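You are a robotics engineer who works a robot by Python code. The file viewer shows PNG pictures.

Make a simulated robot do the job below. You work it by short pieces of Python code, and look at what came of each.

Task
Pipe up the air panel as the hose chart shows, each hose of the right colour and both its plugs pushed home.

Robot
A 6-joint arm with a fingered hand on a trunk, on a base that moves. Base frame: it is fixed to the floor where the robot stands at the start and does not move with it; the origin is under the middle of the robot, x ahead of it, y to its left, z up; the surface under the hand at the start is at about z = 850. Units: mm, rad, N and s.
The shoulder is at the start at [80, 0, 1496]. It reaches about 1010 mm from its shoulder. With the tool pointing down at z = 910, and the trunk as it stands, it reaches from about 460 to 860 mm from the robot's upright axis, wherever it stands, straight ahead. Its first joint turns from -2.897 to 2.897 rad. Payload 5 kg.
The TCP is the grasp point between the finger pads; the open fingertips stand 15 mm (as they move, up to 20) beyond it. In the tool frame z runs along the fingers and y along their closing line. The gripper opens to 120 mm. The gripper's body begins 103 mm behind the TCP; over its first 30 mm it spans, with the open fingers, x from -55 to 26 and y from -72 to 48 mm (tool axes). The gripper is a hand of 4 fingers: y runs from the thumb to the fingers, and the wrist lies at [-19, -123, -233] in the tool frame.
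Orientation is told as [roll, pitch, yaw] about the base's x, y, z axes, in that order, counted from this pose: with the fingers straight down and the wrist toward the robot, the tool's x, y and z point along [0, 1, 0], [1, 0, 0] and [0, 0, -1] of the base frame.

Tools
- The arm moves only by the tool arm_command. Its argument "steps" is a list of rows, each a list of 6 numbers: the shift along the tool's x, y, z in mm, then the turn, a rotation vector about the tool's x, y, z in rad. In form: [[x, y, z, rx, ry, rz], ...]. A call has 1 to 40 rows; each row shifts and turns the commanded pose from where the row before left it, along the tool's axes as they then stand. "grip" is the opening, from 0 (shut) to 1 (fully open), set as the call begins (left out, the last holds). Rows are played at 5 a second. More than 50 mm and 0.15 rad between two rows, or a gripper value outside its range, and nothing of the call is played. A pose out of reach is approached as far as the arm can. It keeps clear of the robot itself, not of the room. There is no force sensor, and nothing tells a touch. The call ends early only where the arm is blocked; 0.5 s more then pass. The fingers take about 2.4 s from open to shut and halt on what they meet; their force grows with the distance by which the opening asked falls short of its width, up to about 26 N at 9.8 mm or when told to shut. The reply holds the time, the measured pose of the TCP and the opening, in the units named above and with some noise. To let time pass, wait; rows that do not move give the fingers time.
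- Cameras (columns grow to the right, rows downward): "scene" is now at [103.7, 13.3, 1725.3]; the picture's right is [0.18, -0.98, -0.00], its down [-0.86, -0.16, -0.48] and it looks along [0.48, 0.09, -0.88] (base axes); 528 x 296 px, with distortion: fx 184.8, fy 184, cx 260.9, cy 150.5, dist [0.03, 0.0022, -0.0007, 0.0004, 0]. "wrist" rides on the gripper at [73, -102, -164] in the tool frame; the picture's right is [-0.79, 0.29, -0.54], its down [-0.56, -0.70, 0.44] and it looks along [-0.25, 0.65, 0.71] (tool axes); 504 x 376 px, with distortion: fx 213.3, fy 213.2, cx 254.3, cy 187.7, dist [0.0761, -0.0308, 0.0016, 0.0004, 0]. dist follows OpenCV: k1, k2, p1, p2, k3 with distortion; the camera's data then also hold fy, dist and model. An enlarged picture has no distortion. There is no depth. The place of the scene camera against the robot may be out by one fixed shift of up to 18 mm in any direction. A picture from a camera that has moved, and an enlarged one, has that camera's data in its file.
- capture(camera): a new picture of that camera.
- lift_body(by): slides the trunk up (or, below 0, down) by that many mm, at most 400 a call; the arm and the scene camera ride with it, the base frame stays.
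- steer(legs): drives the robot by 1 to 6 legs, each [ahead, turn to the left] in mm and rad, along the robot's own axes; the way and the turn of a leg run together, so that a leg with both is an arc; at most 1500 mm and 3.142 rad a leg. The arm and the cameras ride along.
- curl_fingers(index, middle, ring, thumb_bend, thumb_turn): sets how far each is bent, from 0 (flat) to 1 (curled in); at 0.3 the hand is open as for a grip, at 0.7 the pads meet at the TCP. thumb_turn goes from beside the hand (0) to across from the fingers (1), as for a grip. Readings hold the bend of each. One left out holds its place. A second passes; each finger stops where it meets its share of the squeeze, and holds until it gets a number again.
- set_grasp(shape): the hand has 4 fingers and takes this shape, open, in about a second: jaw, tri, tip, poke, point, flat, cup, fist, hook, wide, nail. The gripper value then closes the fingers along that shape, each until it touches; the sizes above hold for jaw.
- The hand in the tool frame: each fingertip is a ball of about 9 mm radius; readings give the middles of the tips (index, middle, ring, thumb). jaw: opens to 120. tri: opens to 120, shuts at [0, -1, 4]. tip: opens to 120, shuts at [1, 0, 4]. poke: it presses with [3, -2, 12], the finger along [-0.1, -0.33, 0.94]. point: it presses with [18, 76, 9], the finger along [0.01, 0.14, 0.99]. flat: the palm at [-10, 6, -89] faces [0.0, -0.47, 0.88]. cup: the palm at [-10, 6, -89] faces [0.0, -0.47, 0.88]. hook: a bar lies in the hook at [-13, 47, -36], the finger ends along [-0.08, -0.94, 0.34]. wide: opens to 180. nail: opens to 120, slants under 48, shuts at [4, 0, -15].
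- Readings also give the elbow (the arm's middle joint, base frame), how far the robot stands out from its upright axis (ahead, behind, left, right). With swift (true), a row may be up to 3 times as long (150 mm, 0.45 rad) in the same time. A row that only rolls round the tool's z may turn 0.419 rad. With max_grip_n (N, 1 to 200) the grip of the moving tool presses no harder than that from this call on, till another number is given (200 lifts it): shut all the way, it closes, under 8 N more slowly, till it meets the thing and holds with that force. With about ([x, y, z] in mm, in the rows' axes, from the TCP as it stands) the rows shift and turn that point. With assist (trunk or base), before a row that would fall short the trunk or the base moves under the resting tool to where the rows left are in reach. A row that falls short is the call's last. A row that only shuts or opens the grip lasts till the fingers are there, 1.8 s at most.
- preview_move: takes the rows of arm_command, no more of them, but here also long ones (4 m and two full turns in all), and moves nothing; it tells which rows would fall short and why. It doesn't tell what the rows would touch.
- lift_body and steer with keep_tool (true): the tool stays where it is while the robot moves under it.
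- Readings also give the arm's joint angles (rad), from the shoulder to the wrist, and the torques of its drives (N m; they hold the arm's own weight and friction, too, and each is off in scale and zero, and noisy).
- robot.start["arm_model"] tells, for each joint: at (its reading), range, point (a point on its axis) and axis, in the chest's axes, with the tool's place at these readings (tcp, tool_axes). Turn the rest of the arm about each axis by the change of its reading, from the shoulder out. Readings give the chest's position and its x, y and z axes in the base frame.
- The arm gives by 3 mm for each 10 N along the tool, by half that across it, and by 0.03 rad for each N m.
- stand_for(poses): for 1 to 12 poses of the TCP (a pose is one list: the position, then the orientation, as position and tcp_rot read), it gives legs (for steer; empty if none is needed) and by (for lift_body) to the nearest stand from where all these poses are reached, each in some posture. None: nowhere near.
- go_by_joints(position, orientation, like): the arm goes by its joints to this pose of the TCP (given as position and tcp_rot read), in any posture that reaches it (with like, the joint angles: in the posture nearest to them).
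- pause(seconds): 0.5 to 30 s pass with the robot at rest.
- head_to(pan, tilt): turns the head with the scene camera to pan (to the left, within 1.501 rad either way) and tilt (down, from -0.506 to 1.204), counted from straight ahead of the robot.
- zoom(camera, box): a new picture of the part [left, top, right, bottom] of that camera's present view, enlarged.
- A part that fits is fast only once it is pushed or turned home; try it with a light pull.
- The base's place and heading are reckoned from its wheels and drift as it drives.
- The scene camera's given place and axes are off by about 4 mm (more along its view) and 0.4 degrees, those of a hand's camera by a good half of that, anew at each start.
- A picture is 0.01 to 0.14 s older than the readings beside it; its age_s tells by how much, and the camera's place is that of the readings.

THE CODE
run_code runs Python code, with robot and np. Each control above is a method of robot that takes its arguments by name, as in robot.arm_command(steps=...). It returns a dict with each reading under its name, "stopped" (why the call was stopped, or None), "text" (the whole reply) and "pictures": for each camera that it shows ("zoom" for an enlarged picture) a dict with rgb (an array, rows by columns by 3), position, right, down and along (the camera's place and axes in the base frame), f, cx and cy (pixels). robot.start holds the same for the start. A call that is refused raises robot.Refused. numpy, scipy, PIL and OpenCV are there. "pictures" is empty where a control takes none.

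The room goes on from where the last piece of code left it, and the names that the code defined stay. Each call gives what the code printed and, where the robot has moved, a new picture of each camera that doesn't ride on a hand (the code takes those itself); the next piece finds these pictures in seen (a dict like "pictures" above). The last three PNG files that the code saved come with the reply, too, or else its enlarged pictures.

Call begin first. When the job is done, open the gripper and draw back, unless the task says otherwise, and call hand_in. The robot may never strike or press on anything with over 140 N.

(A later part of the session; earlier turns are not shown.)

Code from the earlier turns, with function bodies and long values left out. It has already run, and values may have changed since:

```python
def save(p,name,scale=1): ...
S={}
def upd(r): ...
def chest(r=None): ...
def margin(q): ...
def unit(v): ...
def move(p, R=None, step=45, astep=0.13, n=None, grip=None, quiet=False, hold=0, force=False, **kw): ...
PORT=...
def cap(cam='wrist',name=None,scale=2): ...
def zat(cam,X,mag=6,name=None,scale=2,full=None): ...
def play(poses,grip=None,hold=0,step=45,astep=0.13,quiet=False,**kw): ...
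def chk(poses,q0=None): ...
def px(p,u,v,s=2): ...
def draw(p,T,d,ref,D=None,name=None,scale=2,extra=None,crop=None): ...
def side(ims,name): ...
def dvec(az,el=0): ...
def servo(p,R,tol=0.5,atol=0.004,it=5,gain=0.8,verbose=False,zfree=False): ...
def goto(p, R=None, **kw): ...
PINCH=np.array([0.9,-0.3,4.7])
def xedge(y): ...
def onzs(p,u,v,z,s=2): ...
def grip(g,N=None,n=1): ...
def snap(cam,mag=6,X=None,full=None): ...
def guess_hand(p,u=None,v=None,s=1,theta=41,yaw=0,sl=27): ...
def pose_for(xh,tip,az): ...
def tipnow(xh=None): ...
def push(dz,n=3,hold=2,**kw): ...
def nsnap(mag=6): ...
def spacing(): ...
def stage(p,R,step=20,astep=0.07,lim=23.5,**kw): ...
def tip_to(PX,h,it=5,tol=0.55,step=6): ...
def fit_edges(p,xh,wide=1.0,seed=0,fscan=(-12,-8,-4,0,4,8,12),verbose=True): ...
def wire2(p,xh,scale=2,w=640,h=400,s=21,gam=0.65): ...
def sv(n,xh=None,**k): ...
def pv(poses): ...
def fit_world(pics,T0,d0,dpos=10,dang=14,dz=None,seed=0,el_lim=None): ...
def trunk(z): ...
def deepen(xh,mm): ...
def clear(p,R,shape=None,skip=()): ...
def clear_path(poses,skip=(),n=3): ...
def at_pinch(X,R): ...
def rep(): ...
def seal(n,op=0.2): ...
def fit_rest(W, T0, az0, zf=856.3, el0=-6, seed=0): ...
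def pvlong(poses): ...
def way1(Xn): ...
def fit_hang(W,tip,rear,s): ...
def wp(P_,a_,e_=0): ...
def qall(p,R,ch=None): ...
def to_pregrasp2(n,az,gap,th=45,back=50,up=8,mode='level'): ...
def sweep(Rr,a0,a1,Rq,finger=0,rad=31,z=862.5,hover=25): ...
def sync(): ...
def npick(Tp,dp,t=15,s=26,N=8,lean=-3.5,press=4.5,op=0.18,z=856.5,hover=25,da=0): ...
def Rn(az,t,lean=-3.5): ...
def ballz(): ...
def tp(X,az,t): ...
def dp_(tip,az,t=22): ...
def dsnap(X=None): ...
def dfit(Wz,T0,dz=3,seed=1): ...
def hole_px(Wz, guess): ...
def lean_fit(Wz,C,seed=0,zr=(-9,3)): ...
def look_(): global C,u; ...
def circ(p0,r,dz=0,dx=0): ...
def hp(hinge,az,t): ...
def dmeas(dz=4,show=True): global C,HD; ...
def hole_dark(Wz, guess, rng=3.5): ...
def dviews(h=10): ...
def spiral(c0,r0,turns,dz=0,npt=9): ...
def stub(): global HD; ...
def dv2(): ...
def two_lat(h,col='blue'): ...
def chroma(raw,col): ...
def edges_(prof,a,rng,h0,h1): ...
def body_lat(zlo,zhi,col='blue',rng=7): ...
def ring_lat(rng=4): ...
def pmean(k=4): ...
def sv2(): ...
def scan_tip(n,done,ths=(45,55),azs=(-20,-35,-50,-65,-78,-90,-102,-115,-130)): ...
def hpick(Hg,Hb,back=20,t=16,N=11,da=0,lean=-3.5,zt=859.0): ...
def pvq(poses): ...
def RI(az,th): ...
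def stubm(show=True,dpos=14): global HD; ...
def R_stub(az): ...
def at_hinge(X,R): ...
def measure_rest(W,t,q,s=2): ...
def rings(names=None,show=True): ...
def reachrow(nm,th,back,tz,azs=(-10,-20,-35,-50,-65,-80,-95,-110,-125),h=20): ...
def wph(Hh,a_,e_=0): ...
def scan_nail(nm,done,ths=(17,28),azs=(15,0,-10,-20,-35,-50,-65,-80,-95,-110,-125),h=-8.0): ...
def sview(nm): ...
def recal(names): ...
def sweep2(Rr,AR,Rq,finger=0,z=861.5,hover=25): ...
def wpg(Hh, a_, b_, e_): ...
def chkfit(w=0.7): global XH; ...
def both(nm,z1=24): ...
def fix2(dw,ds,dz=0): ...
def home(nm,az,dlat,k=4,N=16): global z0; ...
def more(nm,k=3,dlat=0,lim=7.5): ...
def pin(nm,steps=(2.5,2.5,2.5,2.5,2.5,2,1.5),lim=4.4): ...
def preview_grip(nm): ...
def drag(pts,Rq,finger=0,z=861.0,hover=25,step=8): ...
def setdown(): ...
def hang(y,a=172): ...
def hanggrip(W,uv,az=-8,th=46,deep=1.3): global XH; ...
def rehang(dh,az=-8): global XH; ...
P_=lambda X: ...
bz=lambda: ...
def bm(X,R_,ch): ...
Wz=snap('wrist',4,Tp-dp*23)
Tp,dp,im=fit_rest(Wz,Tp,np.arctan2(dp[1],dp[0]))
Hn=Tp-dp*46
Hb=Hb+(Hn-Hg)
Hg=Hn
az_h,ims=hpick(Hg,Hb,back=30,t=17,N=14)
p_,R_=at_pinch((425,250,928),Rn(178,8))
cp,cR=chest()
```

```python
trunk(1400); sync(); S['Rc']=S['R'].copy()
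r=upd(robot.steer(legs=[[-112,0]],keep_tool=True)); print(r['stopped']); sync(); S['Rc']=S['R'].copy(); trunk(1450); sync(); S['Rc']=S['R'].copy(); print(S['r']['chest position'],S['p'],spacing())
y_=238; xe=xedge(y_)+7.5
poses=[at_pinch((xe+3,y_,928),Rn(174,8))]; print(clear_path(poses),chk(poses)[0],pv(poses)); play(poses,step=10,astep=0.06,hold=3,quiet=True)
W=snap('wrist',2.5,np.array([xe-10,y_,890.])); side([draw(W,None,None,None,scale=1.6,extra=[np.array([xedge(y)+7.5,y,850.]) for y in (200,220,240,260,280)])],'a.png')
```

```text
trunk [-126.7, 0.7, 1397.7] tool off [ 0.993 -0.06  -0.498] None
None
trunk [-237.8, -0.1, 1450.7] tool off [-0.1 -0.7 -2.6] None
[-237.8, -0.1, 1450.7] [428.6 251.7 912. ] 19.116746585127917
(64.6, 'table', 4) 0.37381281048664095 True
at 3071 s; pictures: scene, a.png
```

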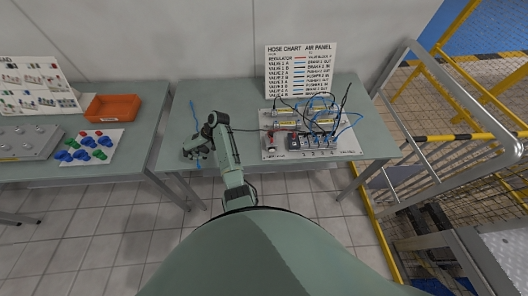

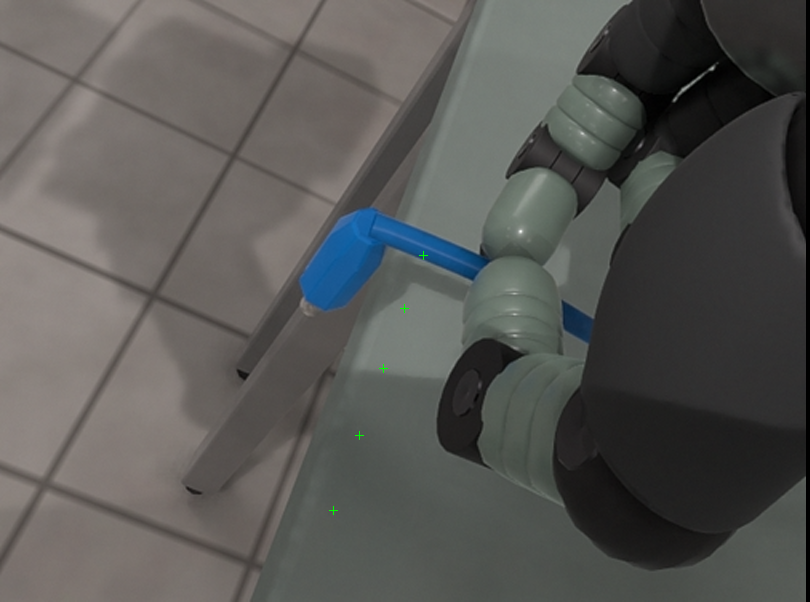

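```python
print(W['position'])
for q in [(470,20),(335,370),(253,590)]: print(onzs(W,*q,850,1.6).round(1),onzs(W,*q,825,1.6).round(1))
Wz=snap('wrist',5,np.array([xe-10,215,850.])); pp=dict(Wz); im=draw(pp,None,None,None,scale=1.8,extra=[np.array([x,y,850.]) for y in (205,215,225) for x in (xe-20,xe-10,xe)]); 
g=im.astype(float); g=np.clip((g-g.mean())*2.5+128,0,255).astype(np.uint8); side([g],'a.png')
```

```text
[ 299.937  132.738 1080.685]
[355.3 389.5 850. ] [361.3 417.3 825. ]
[345.4 234.6 850. ] [350.3 245.6 825. ]
[342.4 178.1 850. ] [347.  183.1 825. ]
at 3071 s; pictures: a.png
```

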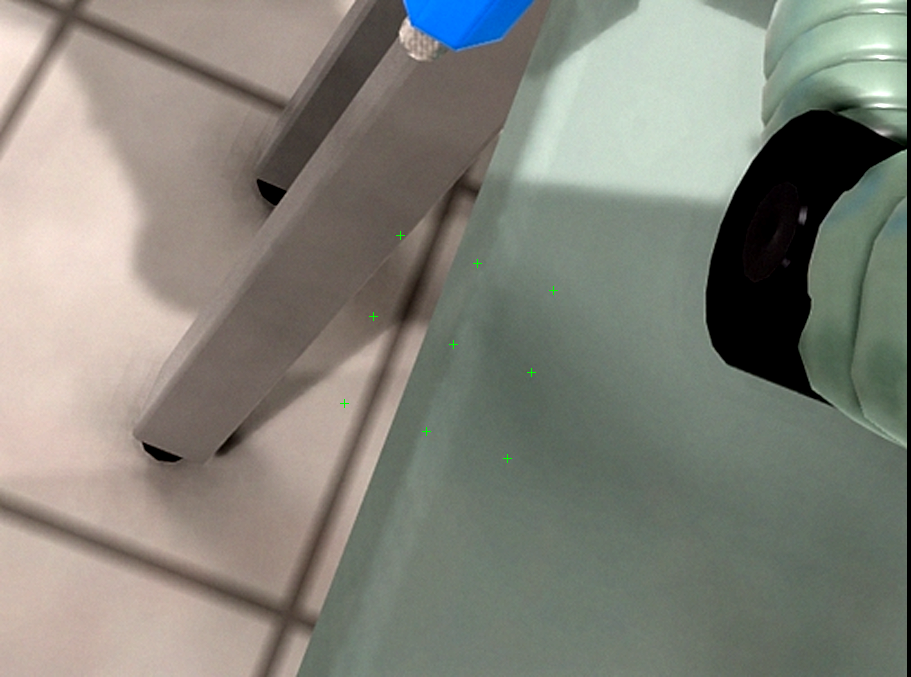

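```python
poses=[at_pinch((xe-3,y_,920),Rn(174,8)),at_pinch((xe-3,y_,874),Rn(174,6))]; print(clear_path(poses),chk(poses)[0],pv(poses))
play(poses,step=10,astep=0.06,hold=2,quiet=True); setdown(); move(S['pc']+[10,0,50],step=15,hold=4,quiet=True)
W=snap('wrist',3,np.array([xe-30,y_,835.])); save(W,'a.png',1.6)
```

```text
(12.0, 'table', 4) 0.3836418289718826 True
[861.7 862.7]
grip 0.16 w 19.6 [4.0, 18.9, -15.2] [2.7, -20.3, -16.0]
at 3079 s; pictures: scene, a.png
```

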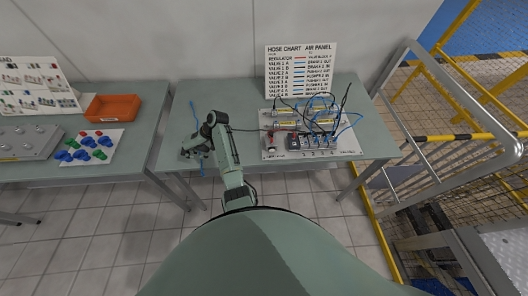

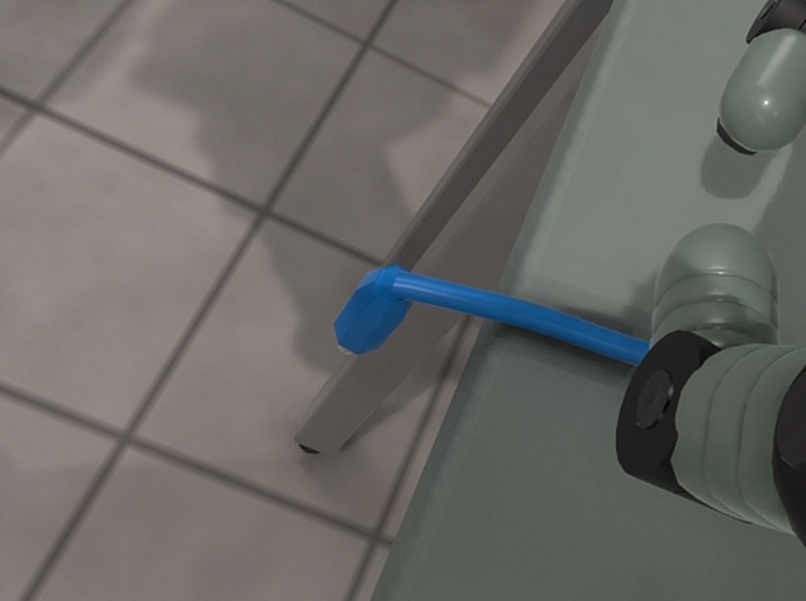

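```python
uv=(392,283); az=-8; th=46
Hh=onzs(W,*uv,848.5,1.6); print(Hh); Rg=RI(az,th); G=Hh+[0,0,-17]; h=dvec(np.radians(az)); Pg=G-Rg@PINCH
poses=[(S['pc']+[-30,0,15],S['Rc']),(Pg-h*30+[0,0,70],Rg),(Pg-h*35+[0,0,6],Rg)]
print(clear_path(poses),chk(poses+[(Pg,Rg)])[0],clear(Pg,Rg,shape='tip')[0])
assert pvlong(poses+[(Pg,Rg)])
play(poses[:2],step=25,astep=0.11,quiet=True); upd(robot.set_grasp(shape='tip')); grip(0.24,15,1); play(poses[2:],step=15,hold=1,quiet=True)
goto(Pg-h*14,Rg,step=8,hold=2,quiet=True); servo(Pg-h*7,Rg,tol=1.0,atol=.015,it=2)
Wz=snap('wrist',5,G); Tp,dp,ims=fit_world([Wz],Hh-[0,0,46],dvec(0,np.radians(-89.0)),dpos=7,dz=6,dang=179,el_lim=3,seed=1)
o1,d1=px(W,*uv,1.6); o2=Wz['position']; d2=unit(Tp-dp*46-o2); t=np.linalg.lstsq(np.c_[d1,-d2],o2-o1,rcond=None)[0]; Hx=o2+d2*t[1]; print(o1+d1*t[0],Hx,Tp-dp*46)
side(ims+[draw(Wz,None,None,None,scale=1.3)],'a.png')
```

```text
[323.755 236.689 848.5  ]
(73.3, 'table', 1) 0.3219370998817377 (26.7, 'table', 0)
6 ok
grip 0.24 w 29.7 [1.1, 23.0, 5.7] [0.0, -24.1, 3.4]
servo left [-0.427 -2.276 -0.894] [-0.004  0.002 -0.007] its 1
T [324.37  237.363 802.701] az 24.4 el -89.5 score 85.7 shift []
[323.739 236.623 848.652] [323.616 237.041 848.818] [324.034 237.211 848.7  ]
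at 3089 s; pictures: scene, a.png
```

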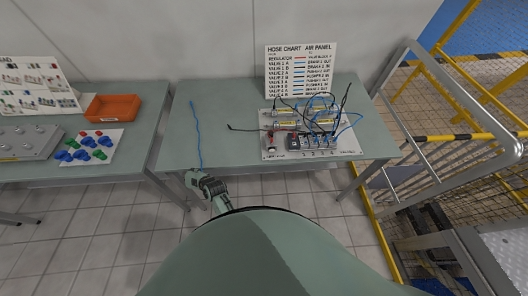

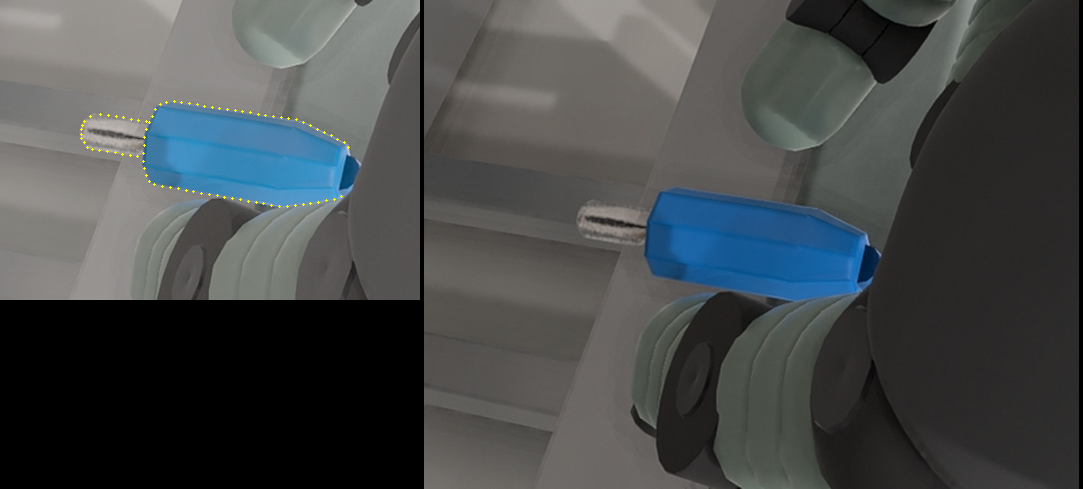

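```python
G=Hx+[0,0,-16.8]+h*(-0.3); Pg=G-Rg@PINCH
goto(Pg,Rg,step=4,hold=1,quiet=True); e=Pg-pmean(3); print(e)
if np.linalg.norm(e)>0.7: move(S['pc']+e*0.8,hold=1,quiet=True); print(Pg-pmean(3))
grip(0,15,2); print('spacing %.1f'%spacing())
move(S['pc']+[0,0,30],step=8,hold=1,quiet=True); move(S['pc']+[15,0,50],step=10,hold=1,quiet=True); print('spacing %.1f'%spacing())
H=nsnap(); XH=fit_edges(H,guess_hand(H,theta=th,sl=29.2),wide=0.8); side([wire2(H,XH,1.8,560,400,gam=0.55)],'a.png'); print(H['k'],XH,PINCH)
```

```text
[-0.364  1.844  0.591]
[ 1.069  0.844 -1.009]
grip 0 w 8.9 [1.6, 13.2, 5.0] [-0.1, -13.0, 3.2]
spacing 26.3
spacing 26.5
tip [20.1 -1.9 25.6] th,yaw,roll [48.9 -3.7  0.2] facing -23.8 s 28.9 off [ 0.1  0.  -0.1] k -1.4 | alt 65.7@-23.9 65.7@-23.3 65.5@-23.1 65.5@-23.7 65.5@-23.1 65.4@-23.1
0.9858412909456558 [20.067 -1.861 25.605  0.853 -0.065  0.004] [ 0.9 -0.3  4.7]
at 3098 s; pictures: scene, a.png
```

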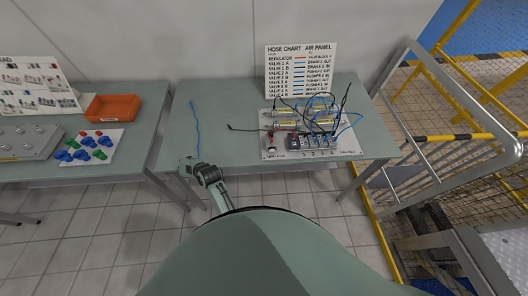

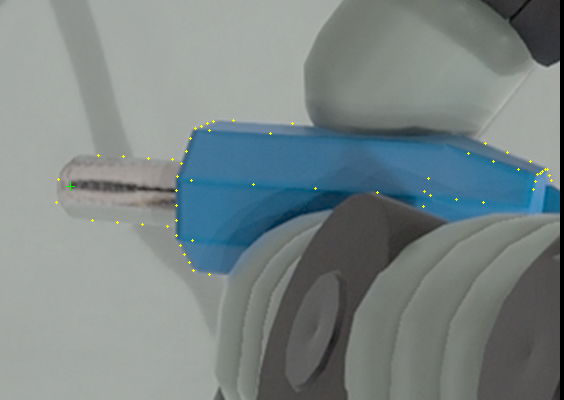

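```python
stage(*wph((380,240,1030),0,0),step=15)
trunk(1550); sync(); S['Rc']=S['R'].copy()
poses=[wph((500,240,1200),10,0),wph((640,230,1300),20,0)]; print(chk(poses)[0],pvlong(poses))
for p_,R_ in poses: stage(p_,R_,step=22)
a=zat('scene',np.array([700,120,900.]),2.2); save(a,'a.png',2)
```

```text
at [ 380.3  238.  1018. ] spacing 26.5 [1.6, 13.2, 5.0] [0.4, -13.2, 3.0]
trunk [-238.2, 0.4, 1549.8] tool off [ 1.036 -0.661  0.862] None
4 ok
0.5369020441900572 True
at [ 498.4  238.1 1187.6] spacing 26.6 [1.6, 13.2, 5.0] [0.6, -13.3, 3.7]
at [ 637.5  227.3 1288.9] spacing 26.6 [1.6, 13.2, 5.0] [0.6, -13.3, 3.7]
at 3107 s; pictures: scene, a.png
```

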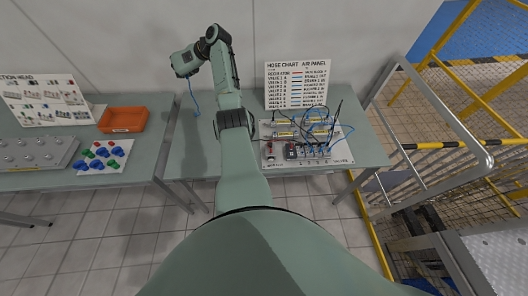

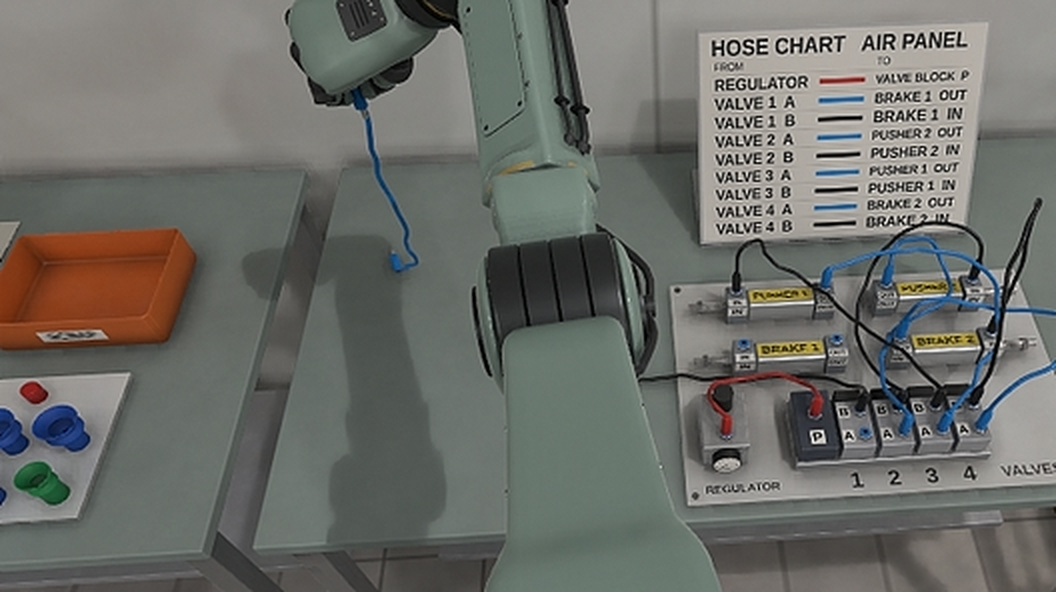

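```python
F0=onzs(a,398,268,856,2); print(F0); z1=zat('scene',F0+[0,0,20],6)
poses=[wph((680,60,1300),20,0),wph((695,-80,1300),15,0)]; print(chk(poses)[0],pvlong(poses))
for p_,R_ in poses: stage(p_,R_,step=18)
a=zat('scene',np.array([700,60,900.]),2.6); save(a,'a.png',2); save(z1,'b.png',1.5)
```

```text
[820.362 318.116 856.   ]
4 would fall short: row 2, 3, 4 (row 2: the arm is stretched; short by 32.0 mm and 0.0 rad; no clear posture reaches the last pose from here; it does with the base 200.0 mm ahead and 0.0 to the left; it does with the tool turned by [-0.175, -0.419, -0.262] rad about the base axes; with assist the robo
-9 False
Traceback (most recent call last):
  File "code589", line 3, in <module>
    for p_,R_ in poses: stage(p_,R_,step=18)
                        ~~~~~^^^^^^^^^^^^^^^
  File "code85", line 5, in stage
    r=move(p,R,step=step,astep=astep,quiet=True,**kw); print('at',S['p'],'spacing %.1f'%spacing(),r['fingertips'][0],r['fingertips'][3])
  File "code8", line 17, in move
    if m<0.01 and not force: raise RuntimeError('path margin %.2f q=%s'%(m,q))
                             ^^^^^^^^^^^^^^^^^^^^^^^^^^^^^^^^^^^^^^^^^^^^^^^^^
RuntimeError: path margin -9.00 q=[ 0.138  1.338  0.     0.27   0.954 -1.414 -2.334]
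at 3107 s; pictures: scene, 5711_zoom.png
```

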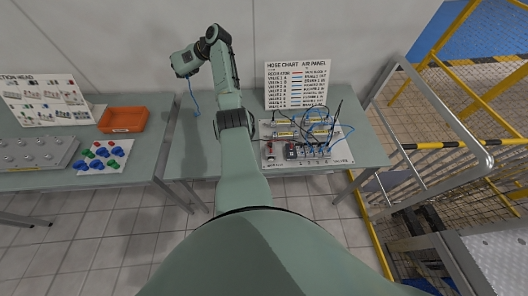

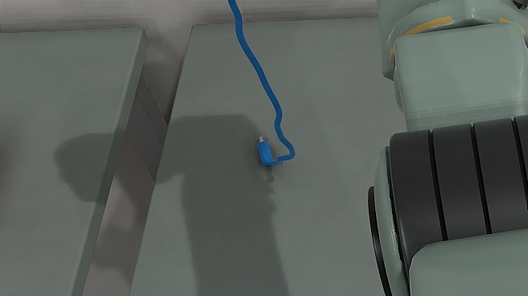

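```python
for A in (0,-12):
  for X in (640,660,680):
    poses=[wph((X,60,1300),A,0),wph((X+5,-80,1300),A,0),wph((X,-190,1300),A-5,0)]; m,q=chk(poses); print(A,X,round(m,2),q.round(2))
```

```text
0 640 0.5 [ 0.46  1.11  0.    0.76  0.91 -1.48 -2.06]
0 660 0.5 [ 0.45  1.21  0.    0.54  0.92 -1.4  -2.15]
0 680 -9 [ 0.44  1.53  0.   -0.14  0.98 -1.17 -2.44]
-12 640 0.58 [ 0.43  0.98  0.    1.03  0.79 -1.41 -1.8 ]
-12 660 0.59 [ 0.42  1.04  0.    0.9   0.79 -1.35 -1.84]
-12 680 0.6 [ 0.41  1.12  0.    0.74  0.8  -1.29 -1.9 ]
at 3107 s; pictures: none, as the robot has not moved
```

```python
poses=[wph((660,120,1300),-8,0),wph((680,20,1300),-12,0),wph((685,-80,1300),-12,0)]; print(chk(poses)[0],pvlong(poses))
for p_,R_ in poses: stage(p_,R_,step=18,hold=1)
a=zat('scene',np.array([700,60,900.]),2.6); save(a,'a.png',2)
```

```text
4 ok
0.6094261820034781 True
at [ 659.2  120.7 1289.2] spacing 26.6 [1.6, 13.2, 5.0] [0.6, -13.3, 3.7]
at [ 677.9   21.2 1287.8] spacing 26.6 [1.6, 13.2, 5.0] [0.6, -13.3, 3.7]
at [ 684.   -79.5 1286.9] spacing 26.6 [1.6, 13.2, 5.0] [0.6, -13.3, 3.7]
at 3112 s; pictures: scene, a.png
```

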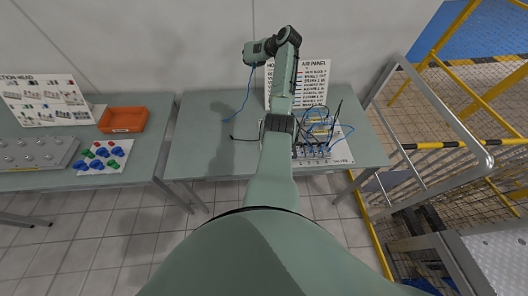

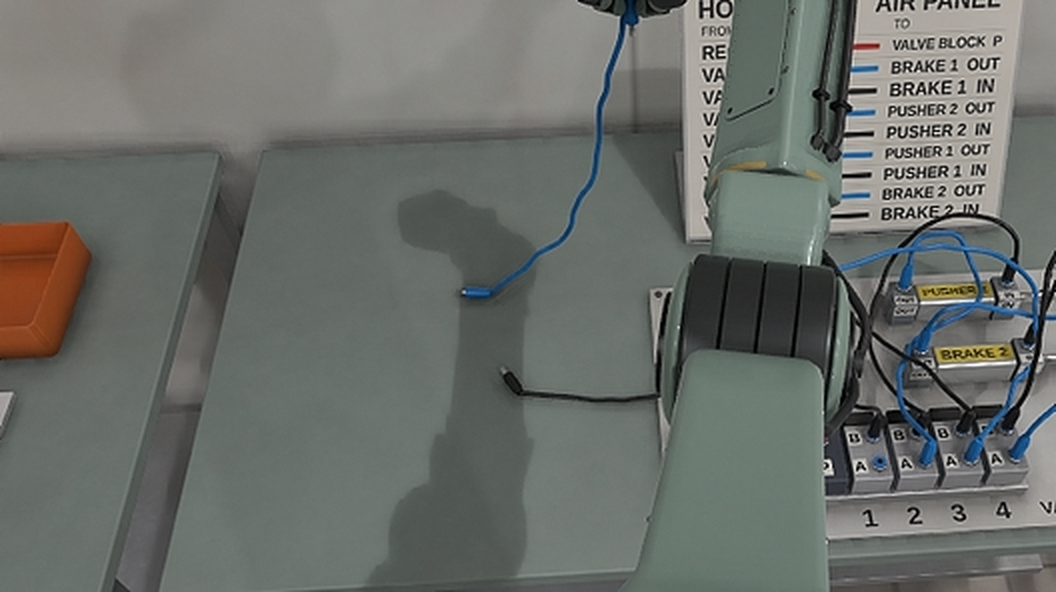

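```python
print(onzs(a,491,293,856,2),onzs(a,462,293,856,2))
poses=[wph((680,-150,1300),-14,0),wph((670,-200,1300),-15,0)]; print(chk(poses)[0],pvlong(poses))
for p_,R_ in poses: stage(p_,R_,step=14,hold=1)
a=zat('scene',np.array([700,-60,900.]),2.6); save(a,'a.png',2)
```

```text
[749.586 106.709 856.   ] [754.32  144.038 856.   ]
2 ok
0.6784656746256701 True
at [ 679.6 -149.2 1287.1] spacing 26.6 [1.6, 13.2, 5.0] [0.6, -13.3, 3.7]
at [ 668.9 -201.1 1287.1] spacing 26.6 [1.6, 13.2, 5.0] [0.6, -13.3, 3.7]
at 3115 s; pictures: scene, a.png
```

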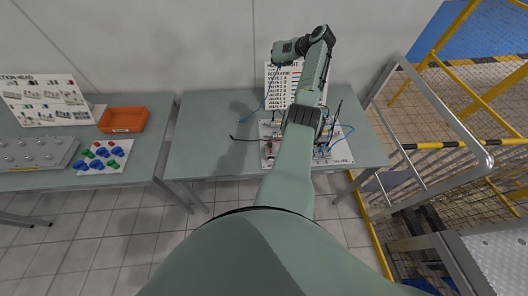

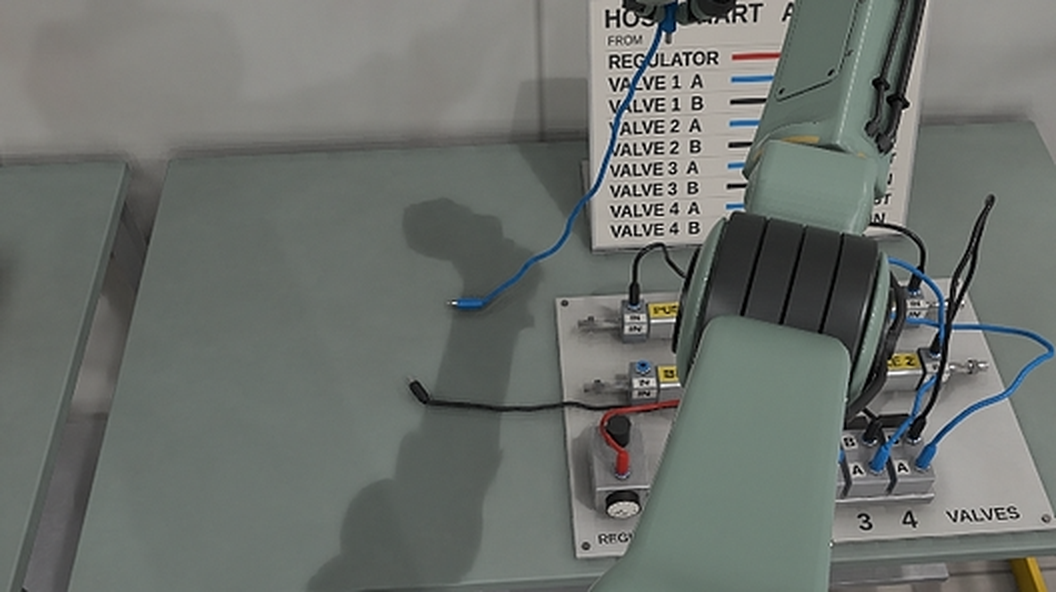

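```python
F=onzs(a,483,303,856,2); print(F); n='A1'
scan_tip('A1',[],ths=(49,),azs=(0,-10,-18,-26,-35,-45))
u=unit(np.r_[(PORT[n]-F)[:2],0]); Hs=[np.r_[(F+u*h_)[:2],z_] for h_,z_ in ((205,1298),(300,1230),(378,1150))]
poses=[wph(H_,-18,0) for H_ in Hs]; print(chk(poses)[0],pvlong(poses))
for p_,R_ in poses: stage(p_,R_,step=16,hold=1)
a=zat('scene',np.array([600,-160,920.]),2.8); save(a,'a.png',2)
```

```text
[733.805  -3.751 856.   ]
A1 [] 49 0:7 A2 | -10:11 valves | -18:11 valves | -26:11 valves | -35:11 valves | -45:11 valves
3 ok
0.44067707453381955 True
at [ 580.8 -143.9 1284. ] spacing 26.6 [1.6, 13.2, 5.0] [0.6, -13.3, 3.7]
at [ 511.2 -206.4 1215.2] spacing 26.6 [1.6, 13.2, 5.0] [0.6, -13.3, 3.7]
at [ 453.5 -260.7 1135.8] spacing 26.6 [1.6, 13.2, 5.0] [0.6, -13.3, 3.7]
at 3122 s; pictures: scene, a.png
```

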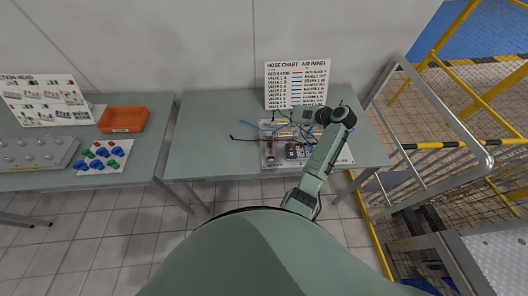

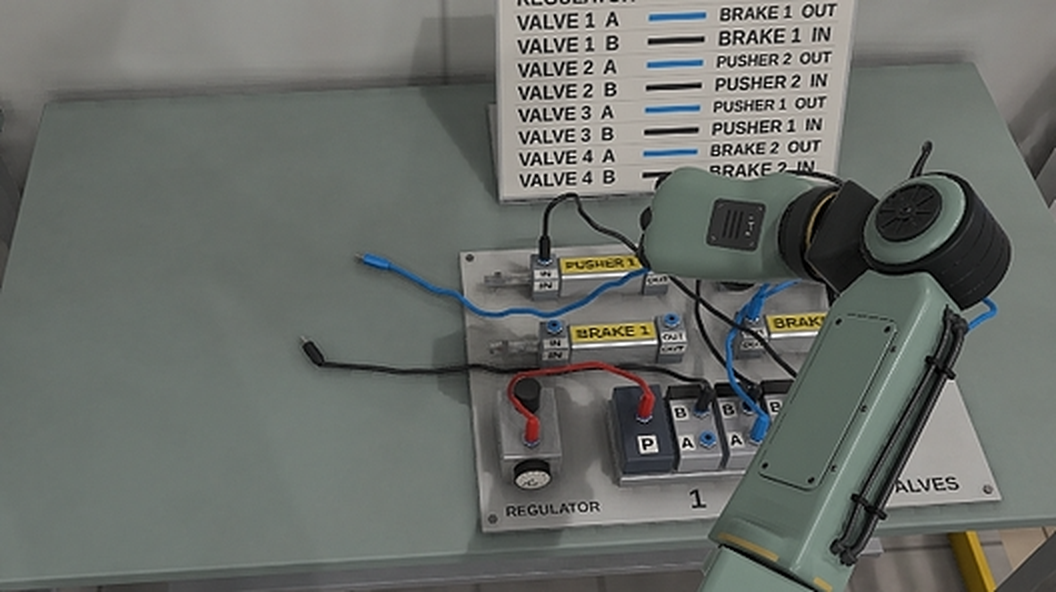

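```python
recal(['A1','b1in','b1out'])
stage(*wph((420,-290,1080),-18,0),step=14,hold=1)
trunk(1430); sync(); S['Rc']=S['R'].copy()
stage(*wph(PORT[n]+[2,2,95],-18,0),step=12,hold=1)
H=nsnap(); XH=fit_edges(H,XH,wide=0.5); print(H['k'])
a=zat('scene',np.array([560,-160,920.]),2.8); save(a,'b.png',2)
side([sv(n,XH,z1=75,ppm=6,lat_r=25),wire2(H,XH,1.8,560,400,gam=0.55)],'c.png')
```

```text
{'A1': [-0.1, -0.0], 'b1in': [9.9, 1.9], 'b1out': [-0.1, 1.1]}
drift [-0.186  1.474]
at [ 419.7 -290.4 1065.8] spacing 26.6 [1.6, 13.2, 5.0] [0.6, -13.3, 3.7]
trunk [-237.8, -0.8, 1428.1] tool off [ 2.225 -2.109  1.262] None
at [ 398.4 -305.   995.9] spacing 26.6 [1.6, 13.2, 5.0] [0.6, -13.3, 3.7]
tip [18.1 -1.7 30.4] th,yaw,roll [51.1 -3.1 -0.8] facing -25.8 s 31.0 off [-2.4 -0.   2. ] k -0.4 | alt 58.3@-25.8 58.0@-26.2 58.0@-20.6 57.0@-19.1 56.6@-18.3 56.3@-18.0
0.9956170046364505
at 3128 s; pictures: scene, a.png, b.png, c.png
```

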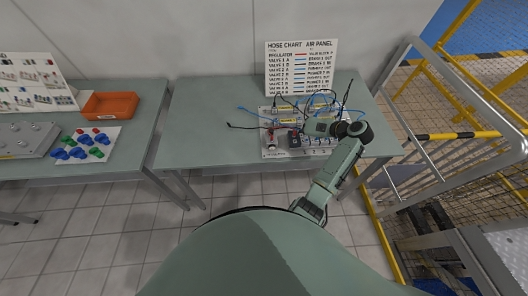

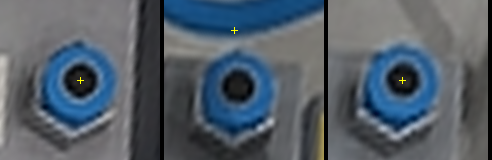

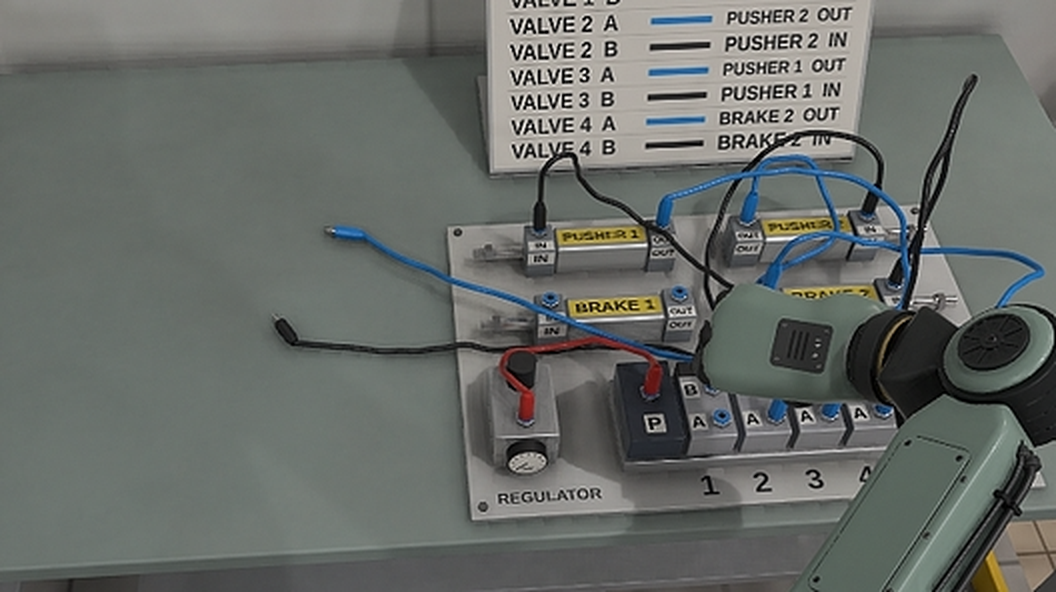

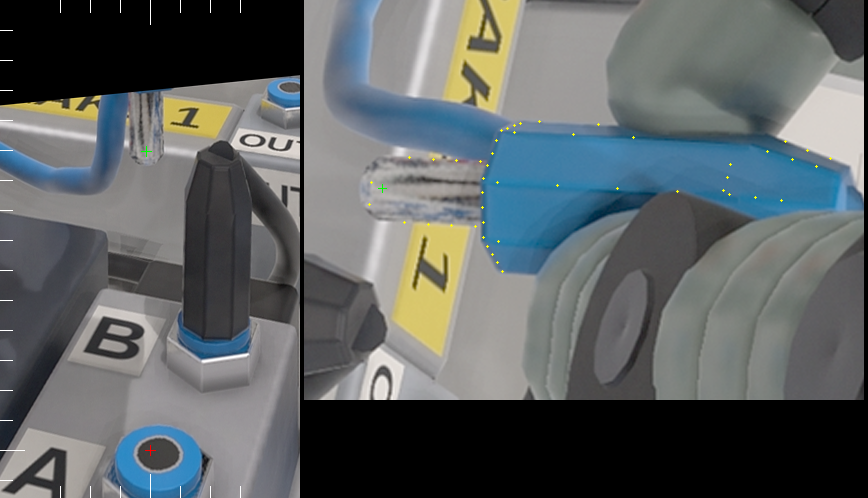

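```python
XH=np.r_[18.6,-1.0,29.7,np.radians([50,-3.4,0])]
p_,R_=pose_for(XH,PORT[n]+[0,0,12],np.radians(-16)); print(clear(p_,R_,skip=(n,)),clear(p_-[0,0,26],R_,skip=(n,)))
stage(p_+(S['pc']-S['p'])*0.8,R_,step=8,astep=0.05,hold=2)
H=nsnap(); X2=fit_edges(H,XH,wide=0.6); print(H['k'],deepen(X2,-(H['k']-1)*207)[:3])
ims=both(n,z1=30); print('tip rel',tipnow()[0]-PORT[n],tipnow()[1],S['lats']); side(ims+[wire2(H,X2,1.8,560,400,gam=0.55)],'a.png')
```

```text
[(20.7, 'port A2', 3), (25.5, 'port B1', 0), (38.3, 'port P', 1)] [(14.1, 'valves', 0), (15.6, 'port A2', 4), (23.6, 'port B1', 0)]
at [ 393.7 -309.4  961. ] spacing 26.6 [1.6, 13.2, 5.0] [0.6, -13.3, 3.7]
tip [19.2 -3.5 29.9] th,yaw,roll [47.1 -6.3 -0.7] facing -21.0 s 31.3 off [-3.  -0.   2.8] k 0.2 | alt 56.6@-21.2 56.2@-21.6 55.3@-20.7 55.0@-20.2 54.6@-19.9 53.8@-26.6
1.0016731457407058 [19.328 -3.661 29.65 ]
tip rel [ 0.812 -1.021 11.396] [ 0.004 -0.005 -1.   ] [[ 0.298 -0.954]
 [-0.502 -0.865]]
at 3130 s; pictures: scene, a.png
```

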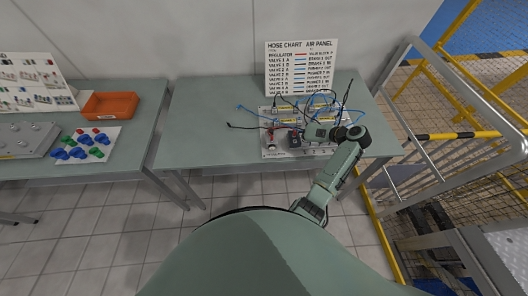

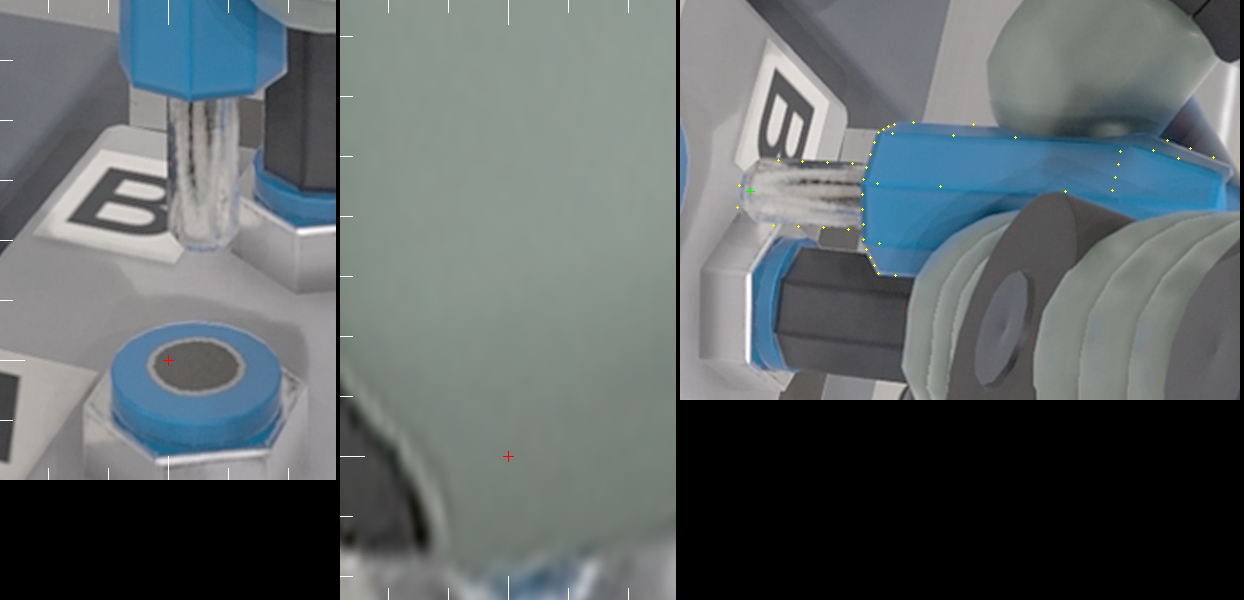

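```python
a=sv(n,XH); PX=PORT[n]+S['sv']['lat']*2.2; print(PX, S['sv']['el'])
tip_to(PX,3.0); ims=[sv(n,XH,ppm=14,lat_r=12,z1=22)]
side(ims,'a.png')
```

```text
[ 398.622 -310.947  914.92 ] 30.370833523998055
tip rel [-2.378  1.089  5.091] dir [ 0.003 -0.004 -1.   ] its 4
at 3133 s; pictures: scene, a.png
```

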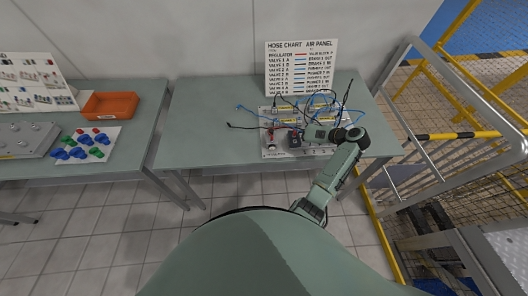

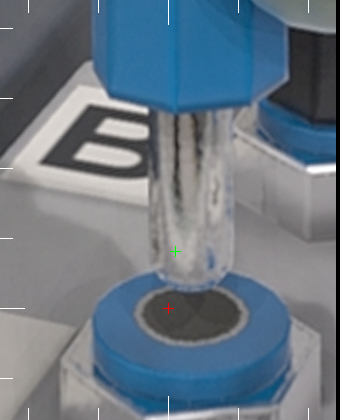

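```python
pm=pmean(5); T=pm+S['R']@XH[:3]; print(T-PX, 'lag',pm-S['pc']); l0=pm[2]-S['pc'][2]; z0=pm[2]
ims=[]
for dz in (2.5,2.5,2.5):
    push(dz,n=2,hold=1); ims.append(sv(n,None,ppm=14,lat_r=12,z1=22))
    if S['p'][2]-S['pc'][2]-l0>3.5 or spacing()<24: break
side(ims,'a.png'); print(spacing())
```

```text
[-2.204  0.799  5.056] lag [0.186 0.171 0.145]
p [ 392.2 -312.6  951. ] lag [ 1.046 -2.749 -1.015] [1.6, 13.2, 5.0] [0.6, -13.3, 3.7] tq 20.98 9.33 
p [ 391.7 -310.1  948.3] lag [ 0.546 -0.249 -1.215] [1.6, 13.2, 5.0] [0.6, -13.3, 3.7] tq 20.52 8.85 
p [ 391.5 -310.3  947.1] lag [ 0.346 -0.449  0.085] [1.6, 13.2, 5.0] [-1.2, -13.2, 3.3] tq 17.88 7.19 
26.602443496791793
at 3137 s; pictures: scene, a.png
```

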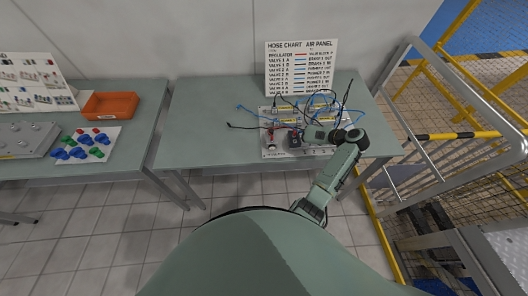

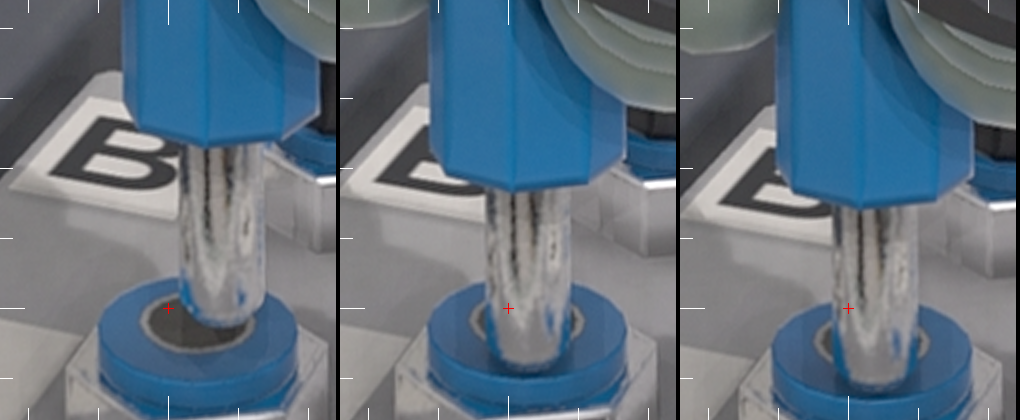

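```python
fw=S['sv']['fw']; print(fw); push(-4.5,n=2,hold=1); move(S['pc']+fw*3.8,step=2,hold=2,quiet=True); pm=pmean(4); print(pm+S['R']@XH[:3]-PX,pm-S['pc'])
ims=[sv(n,None,ppm=14,lat_r=12,z1=22)]
side(ims,'a.png')
```

```text
[0.956 0.294 0.   ]
p [ 392.8 -309.8  948.2] lag [ 1.646  0.051 -3.315] [1.6, 13.2, 5.0] [0.7, -13.1, 3.2] tq 21.57 8.68 
[ 2.691  1.717 -1.554] [ 1.439 -0.064 -3.465]
at 3139 s; pictures: scene, a.png
```

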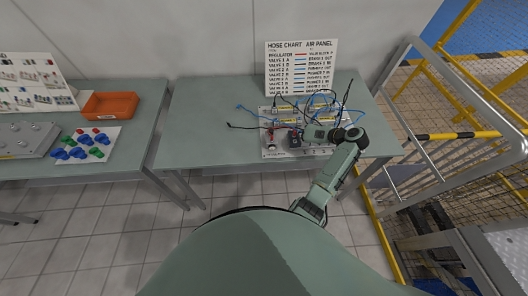

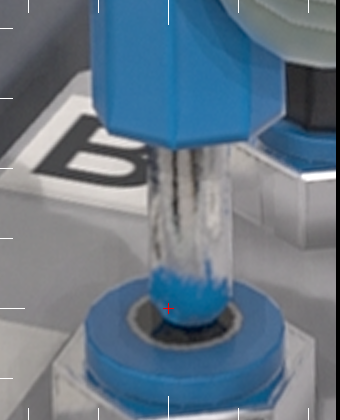

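```python
ims=[]
for dz in (3.5,2.5,2.5,2.5,2.5):
    push(dz,n=2,hold=1); ims.append(sv(n,None,ppm=12,lat_r=11,z1=22))
    if S['p'][2]-S['pc'][2]-l0>3.5 or spacing()<24: break
side(ims,'a.png'); print(spacing())
```

```text
p [ 396.9 -308.3  945.8] lag [ 2.114  0.436 -2.215] [1.6, 13.2, 5.0] [0.7, -13.1, 3.2] tq 21.0 9.21 
p [ 396.3 -308.   944.1] lag [ 1.514  0.736 -1.415] [1.6, 13.2, 5.0] [0.7, -13.1, 3.2] tq 19.84 8.4 
p [ 395.3 -308.2  942.4] lag [ 0.514  0.536 -0.615] [1.6, 13.2, 5.0] [0.7, -13.1, 3.2] tq 19.47 7.54 
p [ 395.7 -309.2  941.2] lag [ 0.914 -0.464  0.685] [1.6, 13.2, 5.0] [0.7, -13.1, 3.2] tq 18.87 8.15 
p [ 394.6 -307.8  940.1] lag [-0.186  0.936  2.085] [1.6, 13.2, 5.0] [0.7, -13.1, 3.2] tq 16.66 6.83 
26.376883818980588
at 3143 s; pictures: scene, a.png
```

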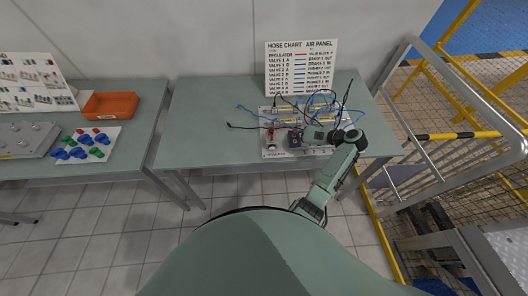

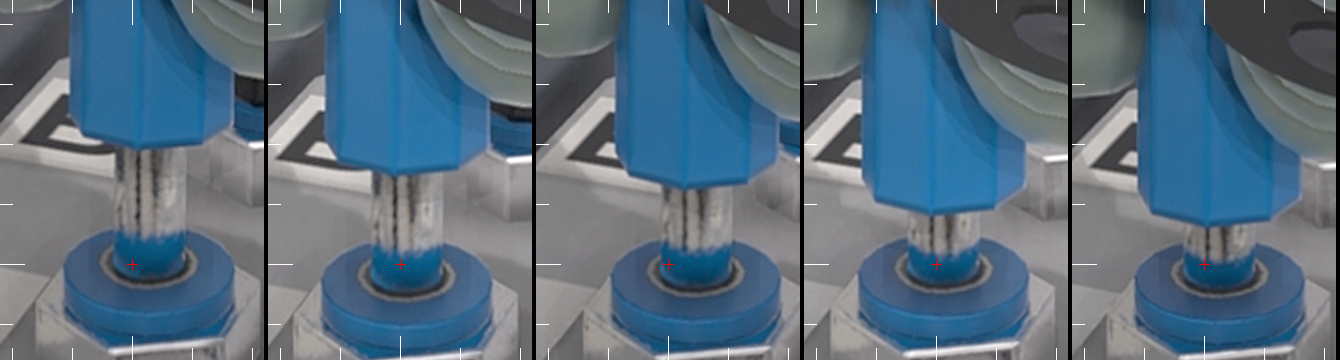

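```python
grip(0,16,0); z0=S['p'][2]; push(2,n=2,hold=1); more(n,4)
```

```text
grip 0 w 9.0 [1.6, 13.2, 5.0] [0.7, -13.1, 3.2]
p [ 395.1 -308.6  939.9] lag [0.314 0.136 3.885] [1.6, 13.2, 5.0] [-1.1, -13.5, 2.6] tq 15.73 5.49 
p [ 396.5 -307.9  938.4] lag [1.714 0.836 3.885] [1.6, 13.2, 5.0] [-1.1, -13.5, 2.6] tq 16.43 5.48 
p [ 395.2 -309.7  937.9] lag [ 0.414 -0.964  4.885] [1.6, 13.2, 5.0] [-0.3, -13.0, 3.2] tq 15.8 5.26 
p [ 394.5 -308.9  937.6] lag [-0.286 -0.164  6.085] [1.6, 13.2, 5.0] [-0.8, -12.8, 3.0] tq 13.98 3.71 
p [ 394.8 -309.8  933.3] lag [ 0.014 -1.064  3.285] [1.6, 13.2, 5.0] [0.3, -12.6, 3.2] tq 15.9 5.3 
travel 6.8 25.8953663808798
at 3153 s; pictures: scene, a.png
```

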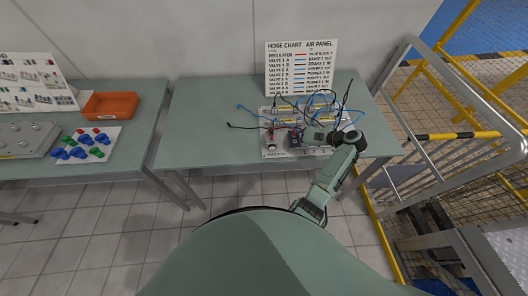

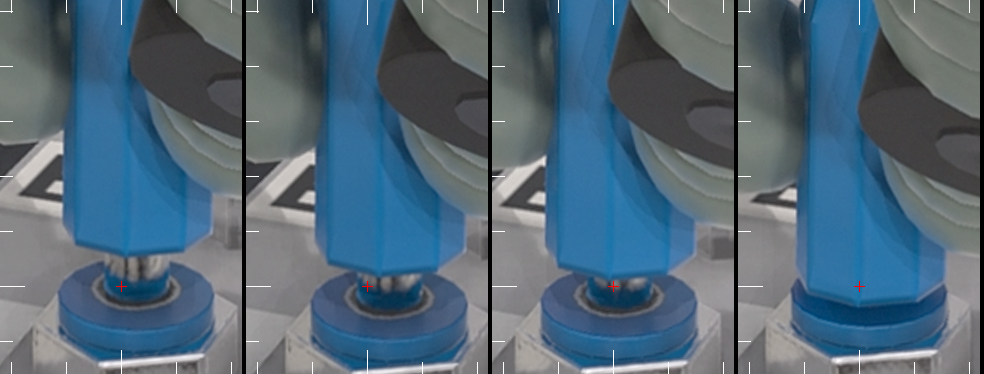

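```python
more(n,3)
```

```text
p [ 395.3 -309.   932.9] lag [ 0.514 -0.264  4.385] [1.6, 13.2, 5.0] [0.3, -12.6, 3.2] tq 16.68 5.38 
p [ 395.1 -309.   932.6] lag [ 0.314 -0.264  5.585] [1.6, 13.2, 5.0] [0.3, -12.6, 3.2] tq 14.54 4.0 
p [ 394.3 -308.8  931.7] lag [-0.486 -0.064  6.185] [1.6, 13.2, 5.0] [-0.3, -11.8, 3.2] tq 14.1 3.34 
travel 8.4 25.13662666309861
at 3159 s; pictures: scene, a.png
```

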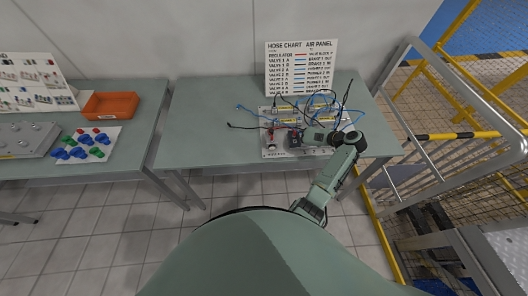

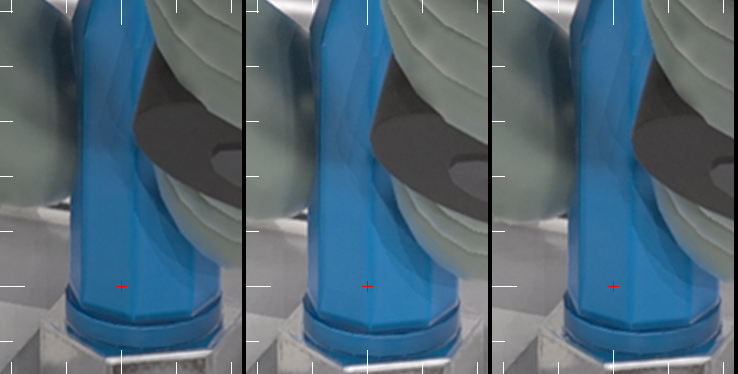

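```python
ims=seal(n,op=0.17)
z=S['Rc'][:,2]; move(S['pc']-z*20,step=6,quiet=True); ims.append(sv(n,None,z1=26)); side(ims,'a.png')
```

```text
p [ 395.8 -310.   933.9] lag [ 1.014 -1.264  0.2  ] [1.6, 13.2, 5.0] [0.1, -12.1, 2.6] tq 21.94 8.15 
p [ 394.8 -310.   934.4] lag [ 0.014 -1.264 -1.8  ] [1.6, 13.2, 5.0] [1.3, -12.9, 2.9] tq 24.01 9.71 
p [ 394.9 -310.1  934.1] lag [ 0.114 -1.364 -0.6  ] [1.6, 13.2, 5.0] [1.3, -12.9, 2.9] tq 22.39 9.58 
p [ 395.5 -310.1  932.7] lag [ 0.714 -1.364  5.   ] [1.6, 13.2, 5.0] [0.0, -13.5, 2.8] tq 14.83 4.73 
p [ 394.7 -309.   932.8] lag [-0.086 -0.264  0.6  ] [1.6, 13.2, 5.0] [0.0, -13.5, 2.8] tq 20.7 7.63 
grip 0.17 w 21.0 [1.0, 18.7, 5.0] [0.6, -20.3, 2.5]
at 3166 s; pictures: scene, a.png
```

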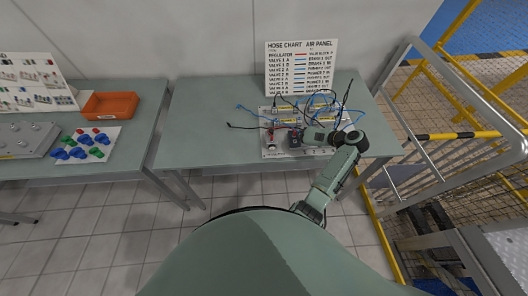

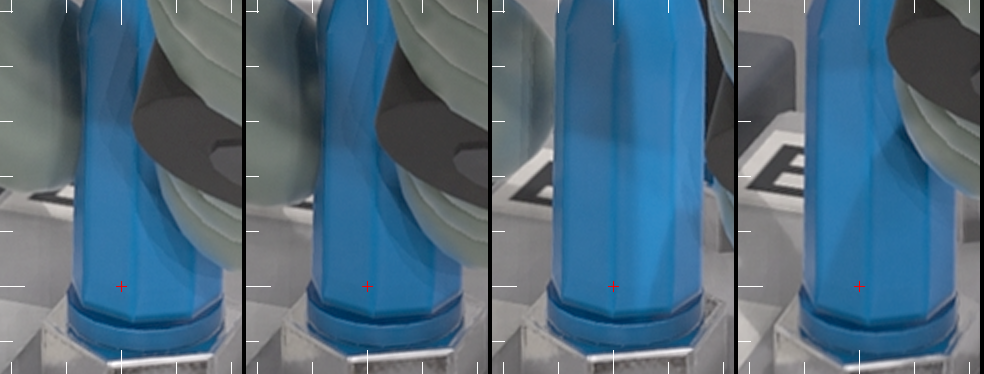

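```python
z=S['Rc'][:,2]; move(S['pc']-z*25,step=10,quiet=True); move(S['pc']-z*20+[0,0,70],step=20)
poses=[(np.array([420,-200,1090.]),RI(-10,60)),(np.array([480,-20,1090.]),Rn(150,-10)),(np.array([540,20,1060.]),Rn(100,0))]
print(clear_path(poses),chk(poses)[0]); assert pvlong(poses); play(poses,step=35,astep=0.12,hold=1)
a=zat('scene',np.array([560,-200,920.]),3); save(a,'a.png',2); W=cap('wrist'); save(W,'b.png',2)
```

```text
at [ 355.  -301.5 1050.6] err [ 1.19  -1.442 -1.305] [-0.006 -0.003  0.002] w 21.4 margin 0.19
(101.5, 'port A1', 3) 0.08798754751685434
7 ok
at [ 540.    19.8 1057.5] err [ 0.  -0.2 -2.5] [ 0.001 -0.005  0.005] w 21.4 q [0.054, 0.609, 0.0, 1.574, 0.145, -1.484, -0.182]
at 3173 s; pictures: scene, a.png, b.png
```

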